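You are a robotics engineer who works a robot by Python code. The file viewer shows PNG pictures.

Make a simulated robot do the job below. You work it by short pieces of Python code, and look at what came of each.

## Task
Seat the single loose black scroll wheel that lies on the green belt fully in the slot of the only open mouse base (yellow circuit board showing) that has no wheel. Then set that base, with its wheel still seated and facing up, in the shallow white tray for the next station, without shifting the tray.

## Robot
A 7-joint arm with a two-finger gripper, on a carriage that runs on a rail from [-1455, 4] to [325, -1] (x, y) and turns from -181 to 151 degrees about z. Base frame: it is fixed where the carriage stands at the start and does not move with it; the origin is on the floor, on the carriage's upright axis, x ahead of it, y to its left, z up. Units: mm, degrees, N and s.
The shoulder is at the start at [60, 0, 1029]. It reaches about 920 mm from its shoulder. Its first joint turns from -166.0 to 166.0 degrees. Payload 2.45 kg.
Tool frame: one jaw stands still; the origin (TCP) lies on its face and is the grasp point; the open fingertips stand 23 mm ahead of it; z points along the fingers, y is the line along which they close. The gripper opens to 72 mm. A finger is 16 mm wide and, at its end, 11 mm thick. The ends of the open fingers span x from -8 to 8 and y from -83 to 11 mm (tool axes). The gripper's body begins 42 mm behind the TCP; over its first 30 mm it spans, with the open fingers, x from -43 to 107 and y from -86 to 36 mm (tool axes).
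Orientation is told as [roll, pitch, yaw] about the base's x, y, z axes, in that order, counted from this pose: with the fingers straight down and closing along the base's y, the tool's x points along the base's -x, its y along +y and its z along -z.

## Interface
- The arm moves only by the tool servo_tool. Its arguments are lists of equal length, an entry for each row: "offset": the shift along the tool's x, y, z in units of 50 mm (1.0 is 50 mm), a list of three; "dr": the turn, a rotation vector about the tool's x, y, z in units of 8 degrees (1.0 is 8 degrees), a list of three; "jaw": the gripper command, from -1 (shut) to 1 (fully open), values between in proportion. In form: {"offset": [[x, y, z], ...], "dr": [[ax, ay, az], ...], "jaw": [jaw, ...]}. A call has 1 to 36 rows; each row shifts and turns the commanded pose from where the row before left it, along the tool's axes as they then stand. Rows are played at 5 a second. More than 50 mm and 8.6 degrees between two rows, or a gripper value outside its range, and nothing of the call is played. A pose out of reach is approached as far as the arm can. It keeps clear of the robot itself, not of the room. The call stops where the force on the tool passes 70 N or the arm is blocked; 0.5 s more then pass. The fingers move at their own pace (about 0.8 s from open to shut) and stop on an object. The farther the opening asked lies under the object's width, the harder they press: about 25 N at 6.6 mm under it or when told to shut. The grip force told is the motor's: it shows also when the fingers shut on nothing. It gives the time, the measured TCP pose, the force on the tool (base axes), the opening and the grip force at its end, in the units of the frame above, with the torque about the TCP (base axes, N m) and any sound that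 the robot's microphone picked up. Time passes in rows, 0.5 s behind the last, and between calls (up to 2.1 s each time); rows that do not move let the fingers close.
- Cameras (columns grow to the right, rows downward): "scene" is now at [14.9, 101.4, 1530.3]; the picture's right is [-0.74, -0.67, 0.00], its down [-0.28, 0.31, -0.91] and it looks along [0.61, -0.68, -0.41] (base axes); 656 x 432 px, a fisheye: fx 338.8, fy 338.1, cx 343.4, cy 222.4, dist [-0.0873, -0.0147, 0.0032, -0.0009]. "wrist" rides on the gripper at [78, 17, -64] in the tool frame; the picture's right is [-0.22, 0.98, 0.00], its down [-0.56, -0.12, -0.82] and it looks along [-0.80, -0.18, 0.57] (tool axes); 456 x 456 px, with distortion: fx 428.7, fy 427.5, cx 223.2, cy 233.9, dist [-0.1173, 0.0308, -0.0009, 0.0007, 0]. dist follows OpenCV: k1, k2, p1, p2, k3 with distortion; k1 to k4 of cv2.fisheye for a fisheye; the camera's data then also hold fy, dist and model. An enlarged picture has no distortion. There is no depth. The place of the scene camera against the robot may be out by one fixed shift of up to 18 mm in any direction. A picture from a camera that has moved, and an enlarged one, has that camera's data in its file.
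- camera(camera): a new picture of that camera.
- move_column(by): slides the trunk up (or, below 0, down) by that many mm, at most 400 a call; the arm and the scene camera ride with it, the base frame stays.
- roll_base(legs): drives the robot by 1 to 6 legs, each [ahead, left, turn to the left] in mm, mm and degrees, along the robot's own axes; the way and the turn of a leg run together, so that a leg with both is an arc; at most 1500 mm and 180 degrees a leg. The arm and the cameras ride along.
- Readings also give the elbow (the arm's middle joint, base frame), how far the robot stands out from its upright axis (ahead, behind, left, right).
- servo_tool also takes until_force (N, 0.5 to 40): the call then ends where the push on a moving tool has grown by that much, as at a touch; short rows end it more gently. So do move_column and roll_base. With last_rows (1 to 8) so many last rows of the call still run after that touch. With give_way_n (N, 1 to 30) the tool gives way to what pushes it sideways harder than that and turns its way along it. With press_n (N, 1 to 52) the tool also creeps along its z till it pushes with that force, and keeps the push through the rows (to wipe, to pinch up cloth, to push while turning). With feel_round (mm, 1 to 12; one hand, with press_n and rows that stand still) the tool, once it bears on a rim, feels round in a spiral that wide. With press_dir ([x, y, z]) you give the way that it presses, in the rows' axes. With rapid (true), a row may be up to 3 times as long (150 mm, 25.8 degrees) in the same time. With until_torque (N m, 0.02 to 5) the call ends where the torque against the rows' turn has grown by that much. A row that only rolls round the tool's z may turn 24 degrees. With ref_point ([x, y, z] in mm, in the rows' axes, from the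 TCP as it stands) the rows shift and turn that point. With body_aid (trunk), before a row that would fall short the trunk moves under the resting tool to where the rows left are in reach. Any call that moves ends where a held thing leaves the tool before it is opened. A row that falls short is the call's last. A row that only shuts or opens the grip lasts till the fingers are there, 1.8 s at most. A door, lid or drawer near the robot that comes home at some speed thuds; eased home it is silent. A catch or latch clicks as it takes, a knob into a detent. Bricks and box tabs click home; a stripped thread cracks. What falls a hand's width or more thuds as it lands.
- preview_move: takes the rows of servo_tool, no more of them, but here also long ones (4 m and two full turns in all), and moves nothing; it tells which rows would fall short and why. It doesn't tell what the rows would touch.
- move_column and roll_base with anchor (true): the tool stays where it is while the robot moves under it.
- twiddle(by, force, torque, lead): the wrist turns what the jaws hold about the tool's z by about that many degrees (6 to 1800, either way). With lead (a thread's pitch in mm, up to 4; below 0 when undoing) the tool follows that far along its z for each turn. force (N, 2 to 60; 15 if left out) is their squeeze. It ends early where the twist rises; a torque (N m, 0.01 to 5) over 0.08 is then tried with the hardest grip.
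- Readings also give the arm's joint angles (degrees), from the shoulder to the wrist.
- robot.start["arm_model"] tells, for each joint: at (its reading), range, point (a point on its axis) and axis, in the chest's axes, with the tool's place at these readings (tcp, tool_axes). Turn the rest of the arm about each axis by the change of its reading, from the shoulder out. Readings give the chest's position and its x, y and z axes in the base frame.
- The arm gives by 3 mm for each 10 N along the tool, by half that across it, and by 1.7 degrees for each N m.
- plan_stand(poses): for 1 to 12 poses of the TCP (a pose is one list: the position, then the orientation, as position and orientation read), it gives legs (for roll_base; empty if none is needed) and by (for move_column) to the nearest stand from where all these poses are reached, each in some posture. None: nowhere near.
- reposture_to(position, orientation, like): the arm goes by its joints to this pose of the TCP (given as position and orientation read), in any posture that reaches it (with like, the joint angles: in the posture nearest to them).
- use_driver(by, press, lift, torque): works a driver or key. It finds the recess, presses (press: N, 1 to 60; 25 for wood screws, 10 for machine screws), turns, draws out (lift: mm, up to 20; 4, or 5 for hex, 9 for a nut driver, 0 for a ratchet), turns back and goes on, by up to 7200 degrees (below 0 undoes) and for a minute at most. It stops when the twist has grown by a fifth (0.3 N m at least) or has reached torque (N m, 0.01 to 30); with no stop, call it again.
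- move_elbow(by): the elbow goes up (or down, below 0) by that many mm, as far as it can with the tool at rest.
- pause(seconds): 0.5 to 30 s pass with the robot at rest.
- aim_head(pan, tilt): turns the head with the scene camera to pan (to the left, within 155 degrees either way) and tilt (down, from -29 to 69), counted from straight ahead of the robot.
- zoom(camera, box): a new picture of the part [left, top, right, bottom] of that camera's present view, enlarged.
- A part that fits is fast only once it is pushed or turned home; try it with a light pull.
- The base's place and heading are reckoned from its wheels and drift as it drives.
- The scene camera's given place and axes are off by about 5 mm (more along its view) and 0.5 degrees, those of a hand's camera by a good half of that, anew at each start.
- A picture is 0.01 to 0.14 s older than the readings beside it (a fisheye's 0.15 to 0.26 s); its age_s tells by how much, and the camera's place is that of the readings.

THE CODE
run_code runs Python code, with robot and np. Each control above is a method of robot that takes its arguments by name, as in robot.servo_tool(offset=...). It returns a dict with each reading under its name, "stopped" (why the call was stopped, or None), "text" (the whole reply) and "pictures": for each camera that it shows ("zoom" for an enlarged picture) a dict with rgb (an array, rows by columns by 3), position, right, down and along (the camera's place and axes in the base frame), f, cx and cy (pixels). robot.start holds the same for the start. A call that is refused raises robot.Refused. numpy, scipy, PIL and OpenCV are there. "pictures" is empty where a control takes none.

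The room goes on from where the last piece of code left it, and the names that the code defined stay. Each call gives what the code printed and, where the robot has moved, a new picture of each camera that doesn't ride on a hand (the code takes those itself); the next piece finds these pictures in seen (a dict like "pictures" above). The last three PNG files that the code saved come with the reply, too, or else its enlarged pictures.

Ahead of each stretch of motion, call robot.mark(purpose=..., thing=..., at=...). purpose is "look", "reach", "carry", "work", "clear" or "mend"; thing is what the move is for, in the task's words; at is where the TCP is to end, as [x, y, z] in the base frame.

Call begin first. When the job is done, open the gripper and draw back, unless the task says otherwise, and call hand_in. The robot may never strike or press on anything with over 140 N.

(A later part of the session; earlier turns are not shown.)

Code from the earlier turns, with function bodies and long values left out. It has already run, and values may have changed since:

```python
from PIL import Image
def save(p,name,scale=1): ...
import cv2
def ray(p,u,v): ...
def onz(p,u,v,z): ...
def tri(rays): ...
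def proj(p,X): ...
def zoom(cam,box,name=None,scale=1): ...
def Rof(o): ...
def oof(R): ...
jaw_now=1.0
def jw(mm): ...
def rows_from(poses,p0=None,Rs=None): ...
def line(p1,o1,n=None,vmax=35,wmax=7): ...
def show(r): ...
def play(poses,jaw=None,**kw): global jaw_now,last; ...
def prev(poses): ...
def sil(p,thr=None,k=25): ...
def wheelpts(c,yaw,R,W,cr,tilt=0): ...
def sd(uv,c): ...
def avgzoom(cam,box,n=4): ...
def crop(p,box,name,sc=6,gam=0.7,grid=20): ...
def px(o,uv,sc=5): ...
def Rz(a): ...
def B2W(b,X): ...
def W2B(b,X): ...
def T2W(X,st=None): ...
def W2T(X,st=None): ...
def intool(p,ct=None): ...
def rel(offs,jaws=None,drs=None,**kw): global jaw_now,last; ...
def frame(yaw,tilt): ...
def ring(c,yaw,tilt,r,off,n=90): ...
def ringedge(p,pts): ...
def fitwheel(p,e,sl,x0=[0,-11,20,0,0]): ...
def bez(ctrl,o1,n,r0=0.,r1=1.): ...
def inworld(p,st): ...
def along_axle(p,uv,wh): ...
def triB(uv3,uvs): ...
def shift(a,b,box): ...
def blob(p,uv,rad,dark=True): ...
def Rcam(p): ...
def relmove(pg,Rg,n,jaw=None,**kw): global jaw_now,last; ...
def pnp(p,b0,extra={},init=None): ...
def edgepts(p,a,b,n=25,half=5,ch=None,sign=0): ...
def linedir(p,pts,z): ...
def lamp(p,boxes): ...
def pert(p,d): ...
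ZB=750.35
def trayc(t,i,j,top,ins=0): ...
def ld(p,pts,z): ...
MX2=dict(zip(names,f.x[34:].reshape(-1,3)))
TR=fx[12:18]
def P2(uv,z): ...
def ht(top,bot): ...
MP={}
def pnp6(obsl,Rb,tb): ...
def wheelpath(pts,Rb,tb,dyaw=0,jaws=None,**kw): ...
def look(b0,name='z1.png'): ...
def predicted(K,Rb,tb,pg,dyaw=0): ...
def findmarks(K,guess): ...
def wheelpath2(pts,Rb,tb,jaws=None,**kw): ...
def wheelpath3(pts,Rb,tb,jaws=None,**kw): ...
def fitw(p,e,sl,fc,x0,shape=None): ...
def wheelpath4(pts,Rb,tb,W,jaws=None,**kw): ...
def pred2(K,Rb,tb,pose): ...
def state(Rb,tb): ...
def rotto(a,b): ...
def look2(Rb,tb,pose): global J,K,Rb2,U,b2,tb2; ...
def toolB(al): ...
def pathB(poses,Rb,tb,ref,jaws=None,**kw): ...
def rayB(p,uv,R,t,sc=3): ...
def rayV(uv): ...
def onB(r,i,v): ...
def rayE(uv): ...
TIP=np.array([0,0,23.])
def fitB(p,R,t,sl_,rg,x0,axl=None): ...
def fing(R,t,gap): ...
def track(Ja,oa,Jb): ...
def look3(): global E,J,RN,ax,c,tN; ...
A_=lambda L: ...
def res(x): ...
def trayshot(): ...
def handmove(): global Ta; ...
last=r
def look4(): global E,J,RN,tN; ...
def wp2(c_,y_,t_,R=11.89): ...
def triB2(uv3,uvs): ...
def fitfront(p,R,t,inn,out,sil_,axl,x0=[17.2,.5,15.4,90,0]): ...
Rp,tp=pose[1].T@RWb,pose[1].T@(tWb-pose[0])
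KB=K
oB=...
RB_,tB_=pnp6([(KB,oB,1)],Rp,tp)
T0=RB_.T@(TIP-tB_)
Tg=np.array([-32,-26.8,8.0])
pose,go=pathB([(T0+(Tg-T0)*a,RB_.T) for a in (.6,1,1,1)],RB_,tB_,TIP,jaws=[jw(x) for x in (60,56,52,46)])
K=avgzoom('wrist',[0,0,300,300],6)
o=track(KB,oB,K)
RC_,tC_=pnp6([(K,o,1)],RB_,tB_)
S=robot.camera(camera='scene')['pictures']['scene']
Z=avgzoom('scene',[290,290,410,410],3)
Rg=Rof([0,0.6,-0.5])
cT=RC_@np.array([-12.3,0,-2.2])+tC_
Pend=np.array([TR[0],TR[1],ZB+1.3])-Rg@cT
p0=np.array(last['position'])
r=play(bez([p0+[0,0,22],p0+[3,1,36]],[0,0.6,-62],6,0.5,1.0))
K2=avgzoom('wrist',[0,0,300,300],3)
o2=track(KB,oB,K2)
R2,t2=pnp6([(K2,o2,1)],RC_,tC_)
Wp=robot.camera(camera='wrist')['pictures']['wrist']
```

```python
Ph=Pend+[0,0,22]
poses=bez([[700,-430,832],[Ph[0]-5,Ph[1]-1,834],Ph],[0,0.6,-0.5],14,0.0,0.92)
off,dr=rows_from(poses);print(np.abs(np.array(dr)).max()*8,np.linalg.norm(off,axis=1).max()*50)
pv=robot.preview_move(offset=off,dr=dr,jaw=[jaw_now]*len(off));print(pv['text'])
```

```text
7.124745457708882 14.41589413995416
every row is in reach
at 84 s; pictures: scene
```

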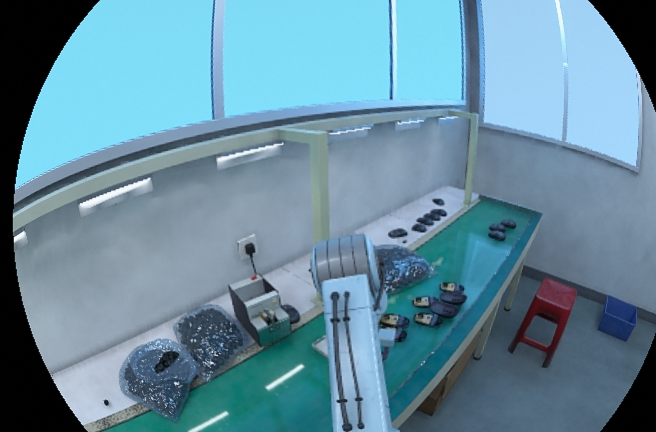

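```python
r=play(poses)
def overlay(p,name,sc=2):
    q=inworld(p,0)
    a=cv2.resize(np.asarray(p['rgb']).astype(np.uint8),None,fx=sc,fy=sc,interpolation=cv2.INTER_CUBIC)
    cs=[(-1,-1),(1,-1),(1,1),(-1,1)]
    for k in range(4):
        A=trayc(TR,*cs[k],TR[5]);B=trayc(TR,*cs[(k+1)%4],TR[5])
        P=np.array([A+(B-A)*s for s in np.linspace(0,1,25)])
        d=(P-q['position'])@np.array(q['along']);e=np.linalg.norm(P-q['position'],axis=1)
        P=P[d/e>0.75]
        if len(P):
            for u in proj(q,P): cv2.circle(a,(int((u[0]+.5)*sc),int((u[1]+.5)*sc)),2,(255,0,0),-1)
    Image.fromarray(a).save(name)
Wp=robot.camera(camera='wrist')['pictures']['wrist'];overlay(Wp,'w.png')
K3=avgzoom('wrist',[0,0,300,300],3)
o3=track(KB,oB,K3);print(len(o3))
if len(o3)>=4:
    R3,t3=pnp6([(K3,o3,1)],RC_,tC_);fing(R3,t3,last['finger_gap'])
Z=avgzoom('scene',[290,290,410,410],3);save(Z,'z.png',1)
```

```text
{'stopped': None, 't': 87.4, 'position': [804.2, -403.1, 806.6], 'orientation': [-0.1, 0.7, -0.5], 'ft_force': [0.5, 0.1, -0.3], 'torque': [-0.01, 0.02, 0.01], 'finger_gap': 52.9, 'grip_force': 23.8, 'joint angles': [37.7, 62.4, -2.1, 71.2, -12.7, 54.7, -54.0], 'elbow': [606.0, -231.6, 1181.1]}
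7
6dof [ 0.26  0.21 -0.41 -0.31 -0.26 -0.05] 0.32 wheel in base [-18.1  -22.81   9.4 ] [1.001 0.005 0.014]
fixed [-24.36 -25.81   8.41] moving [-24.65  26.9    7.69] tilt [-0.34 -0.49  0.31]
at 87 s; pictures: scene, w.png, z.png
```

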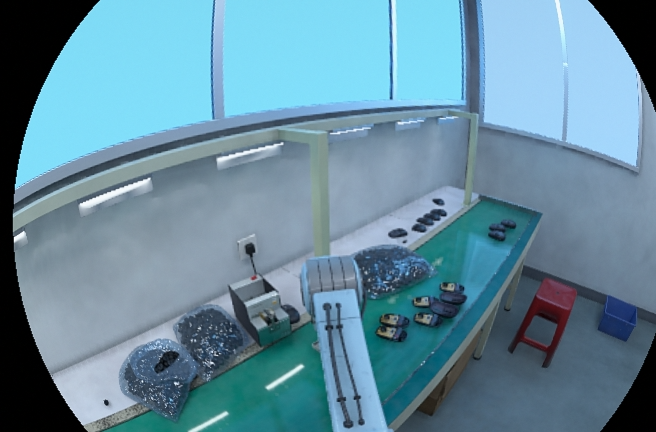

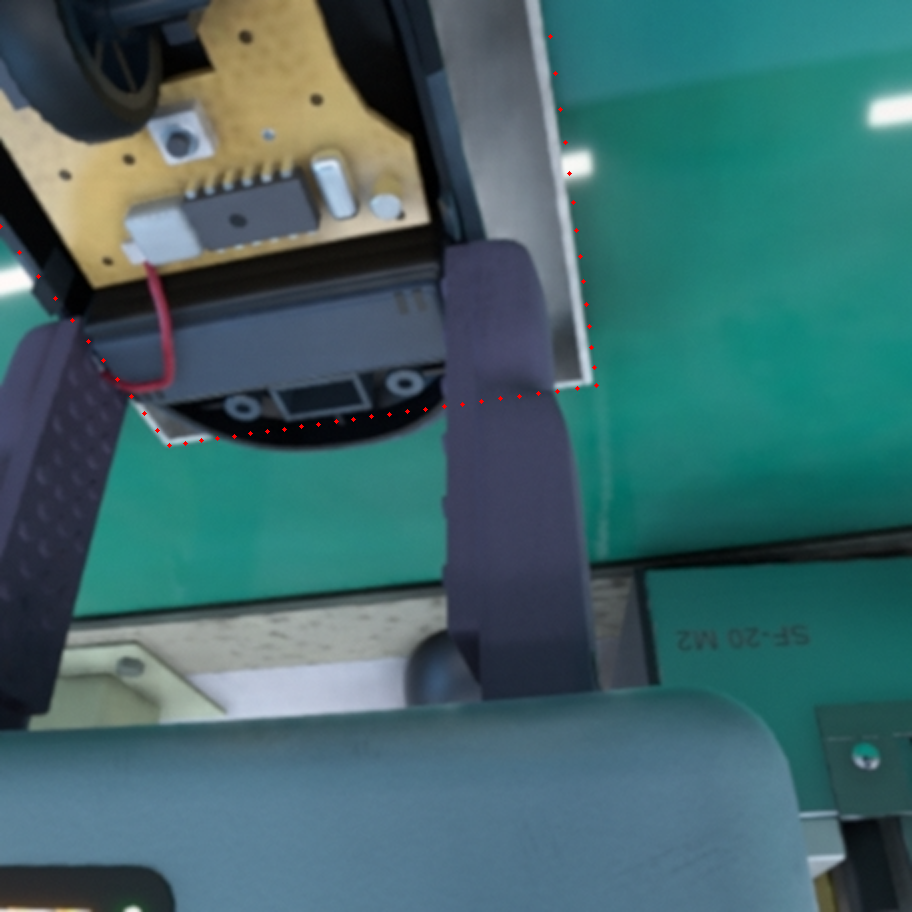

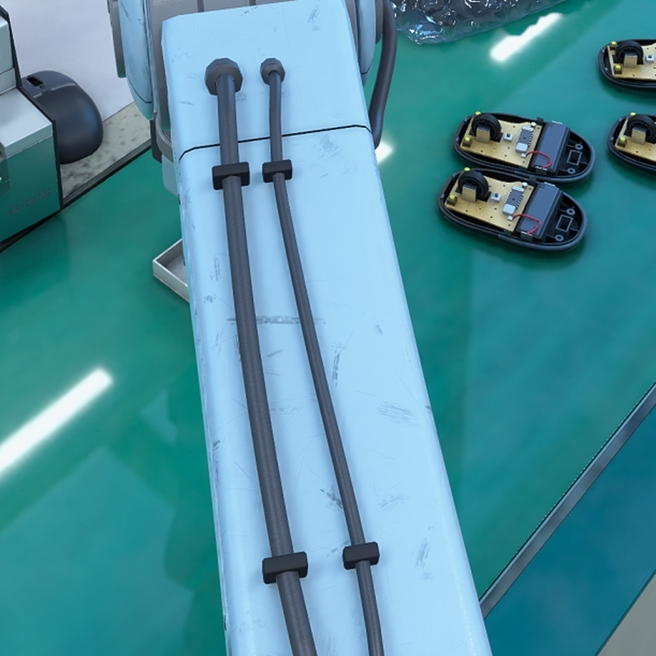

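```python
Wh=Wp
p0=np.array(last['position'])
zs=[803,798,793,789.5,787.5,786.5,785.7,785.0,784.4,783.8,783.2]
poses=[]
for i,z in enumerate(zs):
    a=min(1,(i+1)/3)
    poses.append((np.array([p0[0]+(805.3-p0[0])*a,p0[1]+(-401.6-p0[1])*a,z]),Rof([0,0.6,-0.5])))
r=play(poses,until_force=2.5)
print(r['text'])
Wp=robot.camera(camera='wrist')['pictures']['wrist'];overlay(Wp,'w.png')
K4=avgzoom('wrist',[0,0,300,300],3)
o4=track(K3,o3,K4);print(len(o4))
if len(o4)>=4:
    R4,t4=pnp6([(K4,o4,1)],RC_,tC_);fing(R4,t4,last['finger_gap'])
```

```text
{'stopped': "stopped in row 9: the force on the tool changed by as much as was asked; the commanded pose now lies on the row's line, as far along as the tool got", 't': 89.7, 'position': [805.2, -400.4, 786.0], 'orientation': [-0.1, 0.7, -0.5], 'ft_force': [0.4, 0.2, 0.1], 'torque': [0.0, 0.0, 0.03], 'finger_gap': 52.9, 'grip_force': 23.8, 'joint angles': [37.6, 64.4, -2.0, 70.8, -12.1, 52.7, -53.2], 'elbow': [613.3, -234.9, 1169.2]}
t: 89.7
position: [805.2, -400.4, 786.0]
orientation: [-0.1, 0.7, -0.5]
ft_force: [0.4, 0.2, 0.1]
torque: [0.0, 0.0, 0.03]
finger_gap: 52.9
grip_force: 23.8
joint angles: [37.6, 64.4, -2.0, 70.8, -12.1, 52.7, -53.2]
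elbow: [613.3, -234.9, 1169.2]
joints allow a turn about the tool's z of: [280.0, -140.0]
trunk travel left (down, up): [-512.0, 78.0]
robot x, y, heading: [249.0, 0.9, -0.3]
stands out: [623.0, 1916.0, 219.0, 477.0]
chest position: [250.4, -0.4, 1029.3]
chest axes: [[1.0, -0.0015, 0.0], [0.0015, 1.0, 0.0], [0.0, 0.0, 1.0]]
head pan, tilt: [-48.0, 24.4]
stopped in row 9: the force on the tool changed by as much as was asked; the commanded pose now lies on the row's line, as far along as the tool got
7
6dof [ 0.27  0.23 -0.43 -0.33 -0.29 -0.05] 0.34 wheel in base [-18.1  -22.81   9.39] [1.001 0.005 0.014]
fixed [-24.36 -25.8    8.4 ] moving [-24.65  26.91   7.7 ] tilt [-0.33 -0.46  0.31]
at 90 s; pictures: scene, w.png
```

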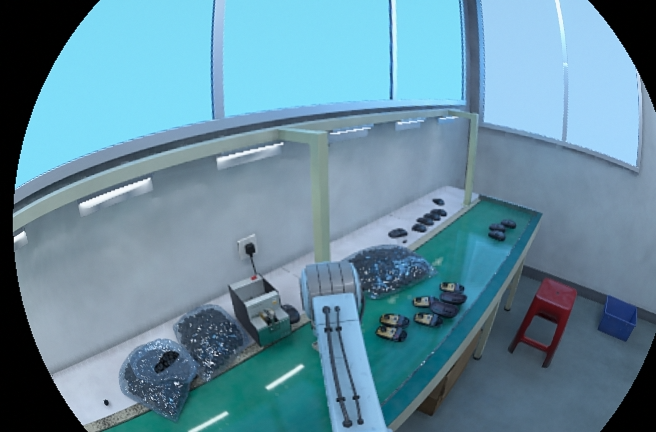

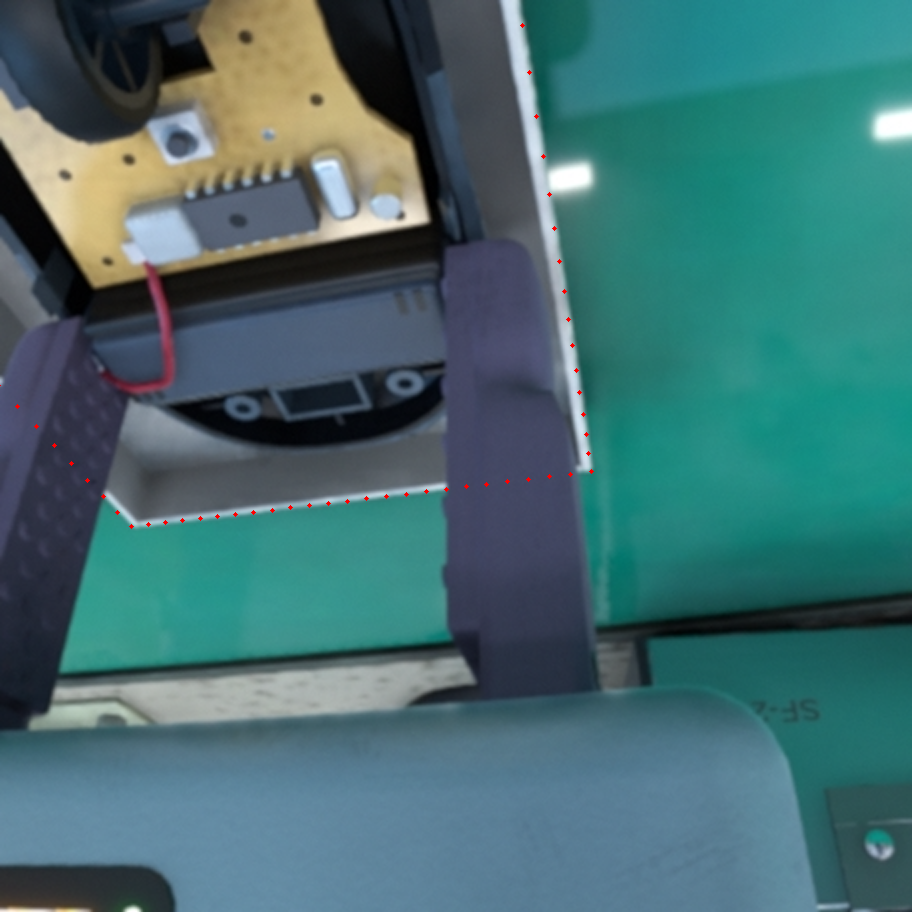

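```python
robot.mark(purpose='clear',thing='mouse base in the white tray',at=[700,-400,860])
j=jw(57)
r=rel([[0,0,0],[0,1.3,-0.5],[0,0.2,-4],[0,0,-8],[0,0,-10],[0,0,-8]],jaws=[j]*6)
Wp=robot.camera(camera='wrist')['pictures']['wrist'];overlay(Wp,'w.png')
```

```text
{'stopped': None, 't': 92.0, 'position': [805.9, -397.3, 816.7], 'orientation': [-0.1, 0.7, -0.5], 'ft_force': [-0.1, -0.9, -0.1], 'torque': [0.01, 0.02, -0.02], 'finger_gap': 56.9, 'grip_force': 0.0, 'joint angles': [37.4, 61.2, -2.1, 71.8, -12.9, 55.4, -53.9], 'elbow': [608.5, -229.6, 1191.1]}
at 92 s; pictures: scene, w.png
```

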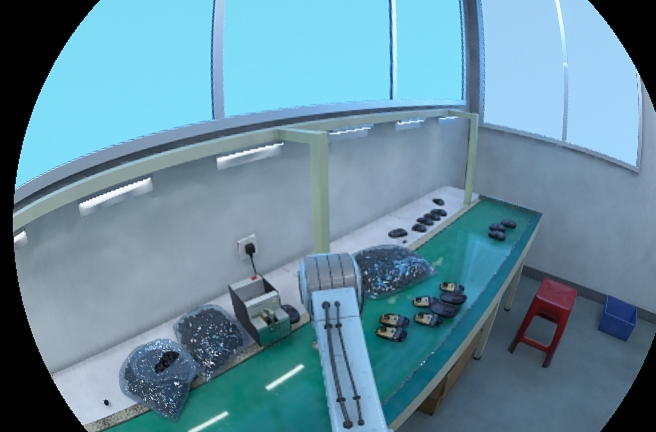

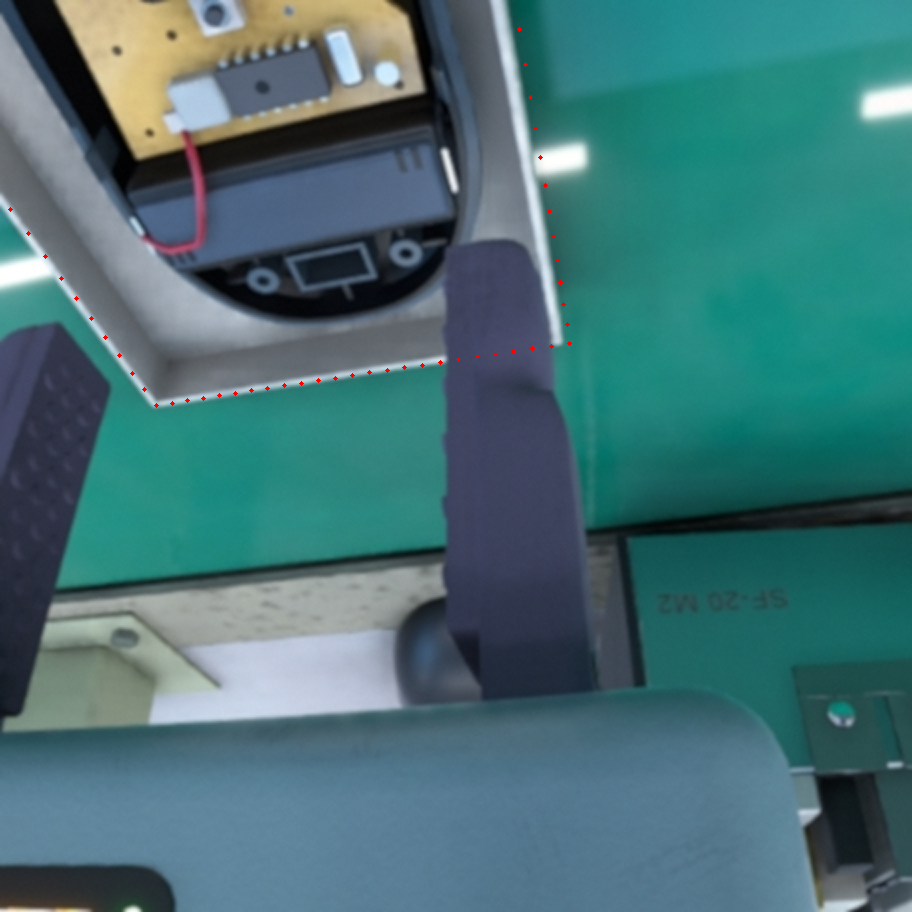

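```python
robot.mark(purpose='clear',thing='mouse base in the white tray',at=[700,-400,865])
r=play(bez([[800,-398,860],[700,-400,865]],[0,0.6,-0.5],8),jaw=1.0)
Wf=robot.camera(camera='wrist')['pictures']['wrist'];overlay(Wf,'w.png')
uv=proj(inworld(Wf,0),[756,-427,769])[0];print(uv)
b=[int(uv[0]-70),int(max(0,uv[1]-70)),int(uv[0]+70),int(max(0,uv[1]-70))+140]
Zw=avgzoom('wrist',b,4);crop(Zw,[0,0,456,456],'zw.png',2,0.6,0)
Z=avgzoom('scene',[290,290,410,410],3);save(Z,'z.png',1)
```

```text
{'stopped': None, 't': 93.9, 'position': [700.3, -402.8, 863.9], 'orientation': [-0.1, 0.6, -0.5], 'ft_force': [0.5, 0.6, 0.0], 'torque': [0.0, -0.05, 0.01], 'finger_gap': 71.6, 'grip_force': 0.0, 'joint angles': [44.7, 47.8, -1.3, 93.3, -11.2, 45.7, -57.6], 'elbow': [538.5, -230.8, 1271.9]}
[197.45471405 138.50997796]
at 94 s; pictures: scene, w.png, zw.png, z.png
```

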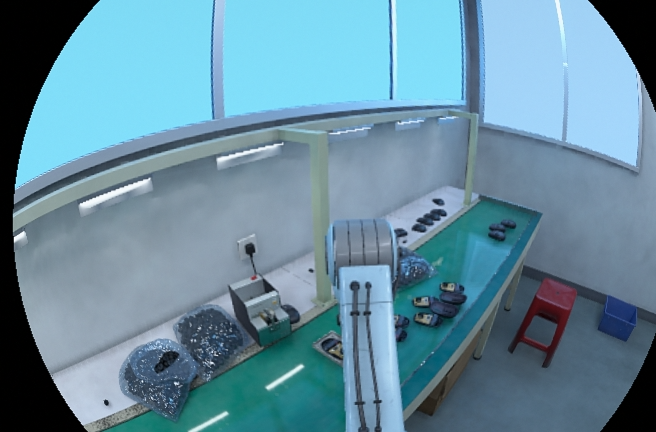

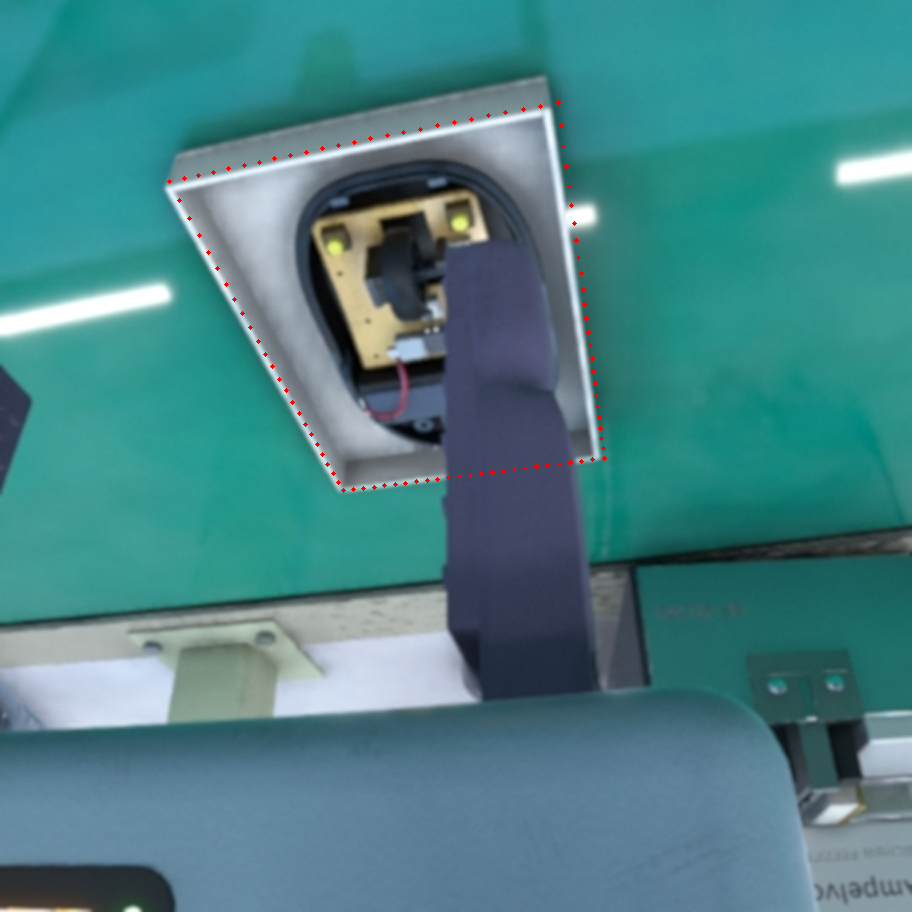

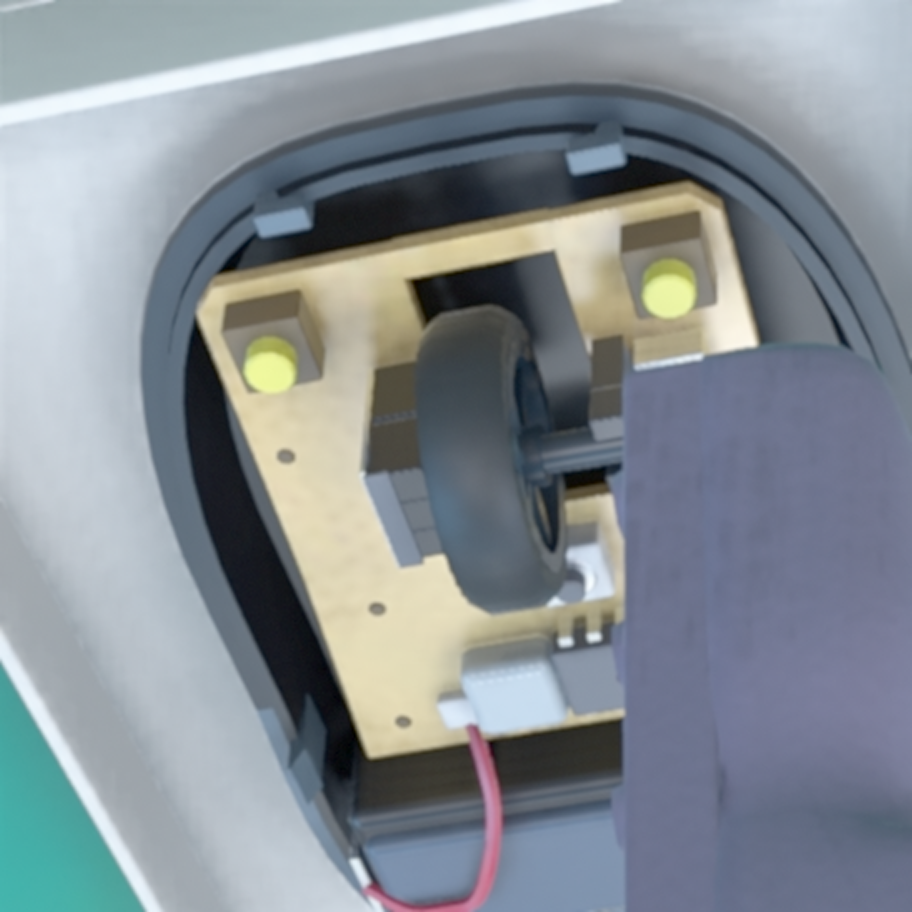

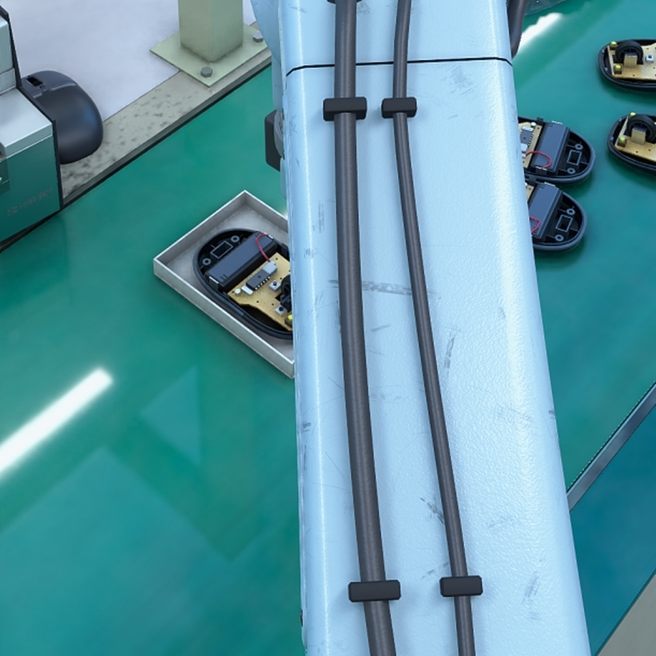

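Request:
hand_in()

```text
Handed in.
```

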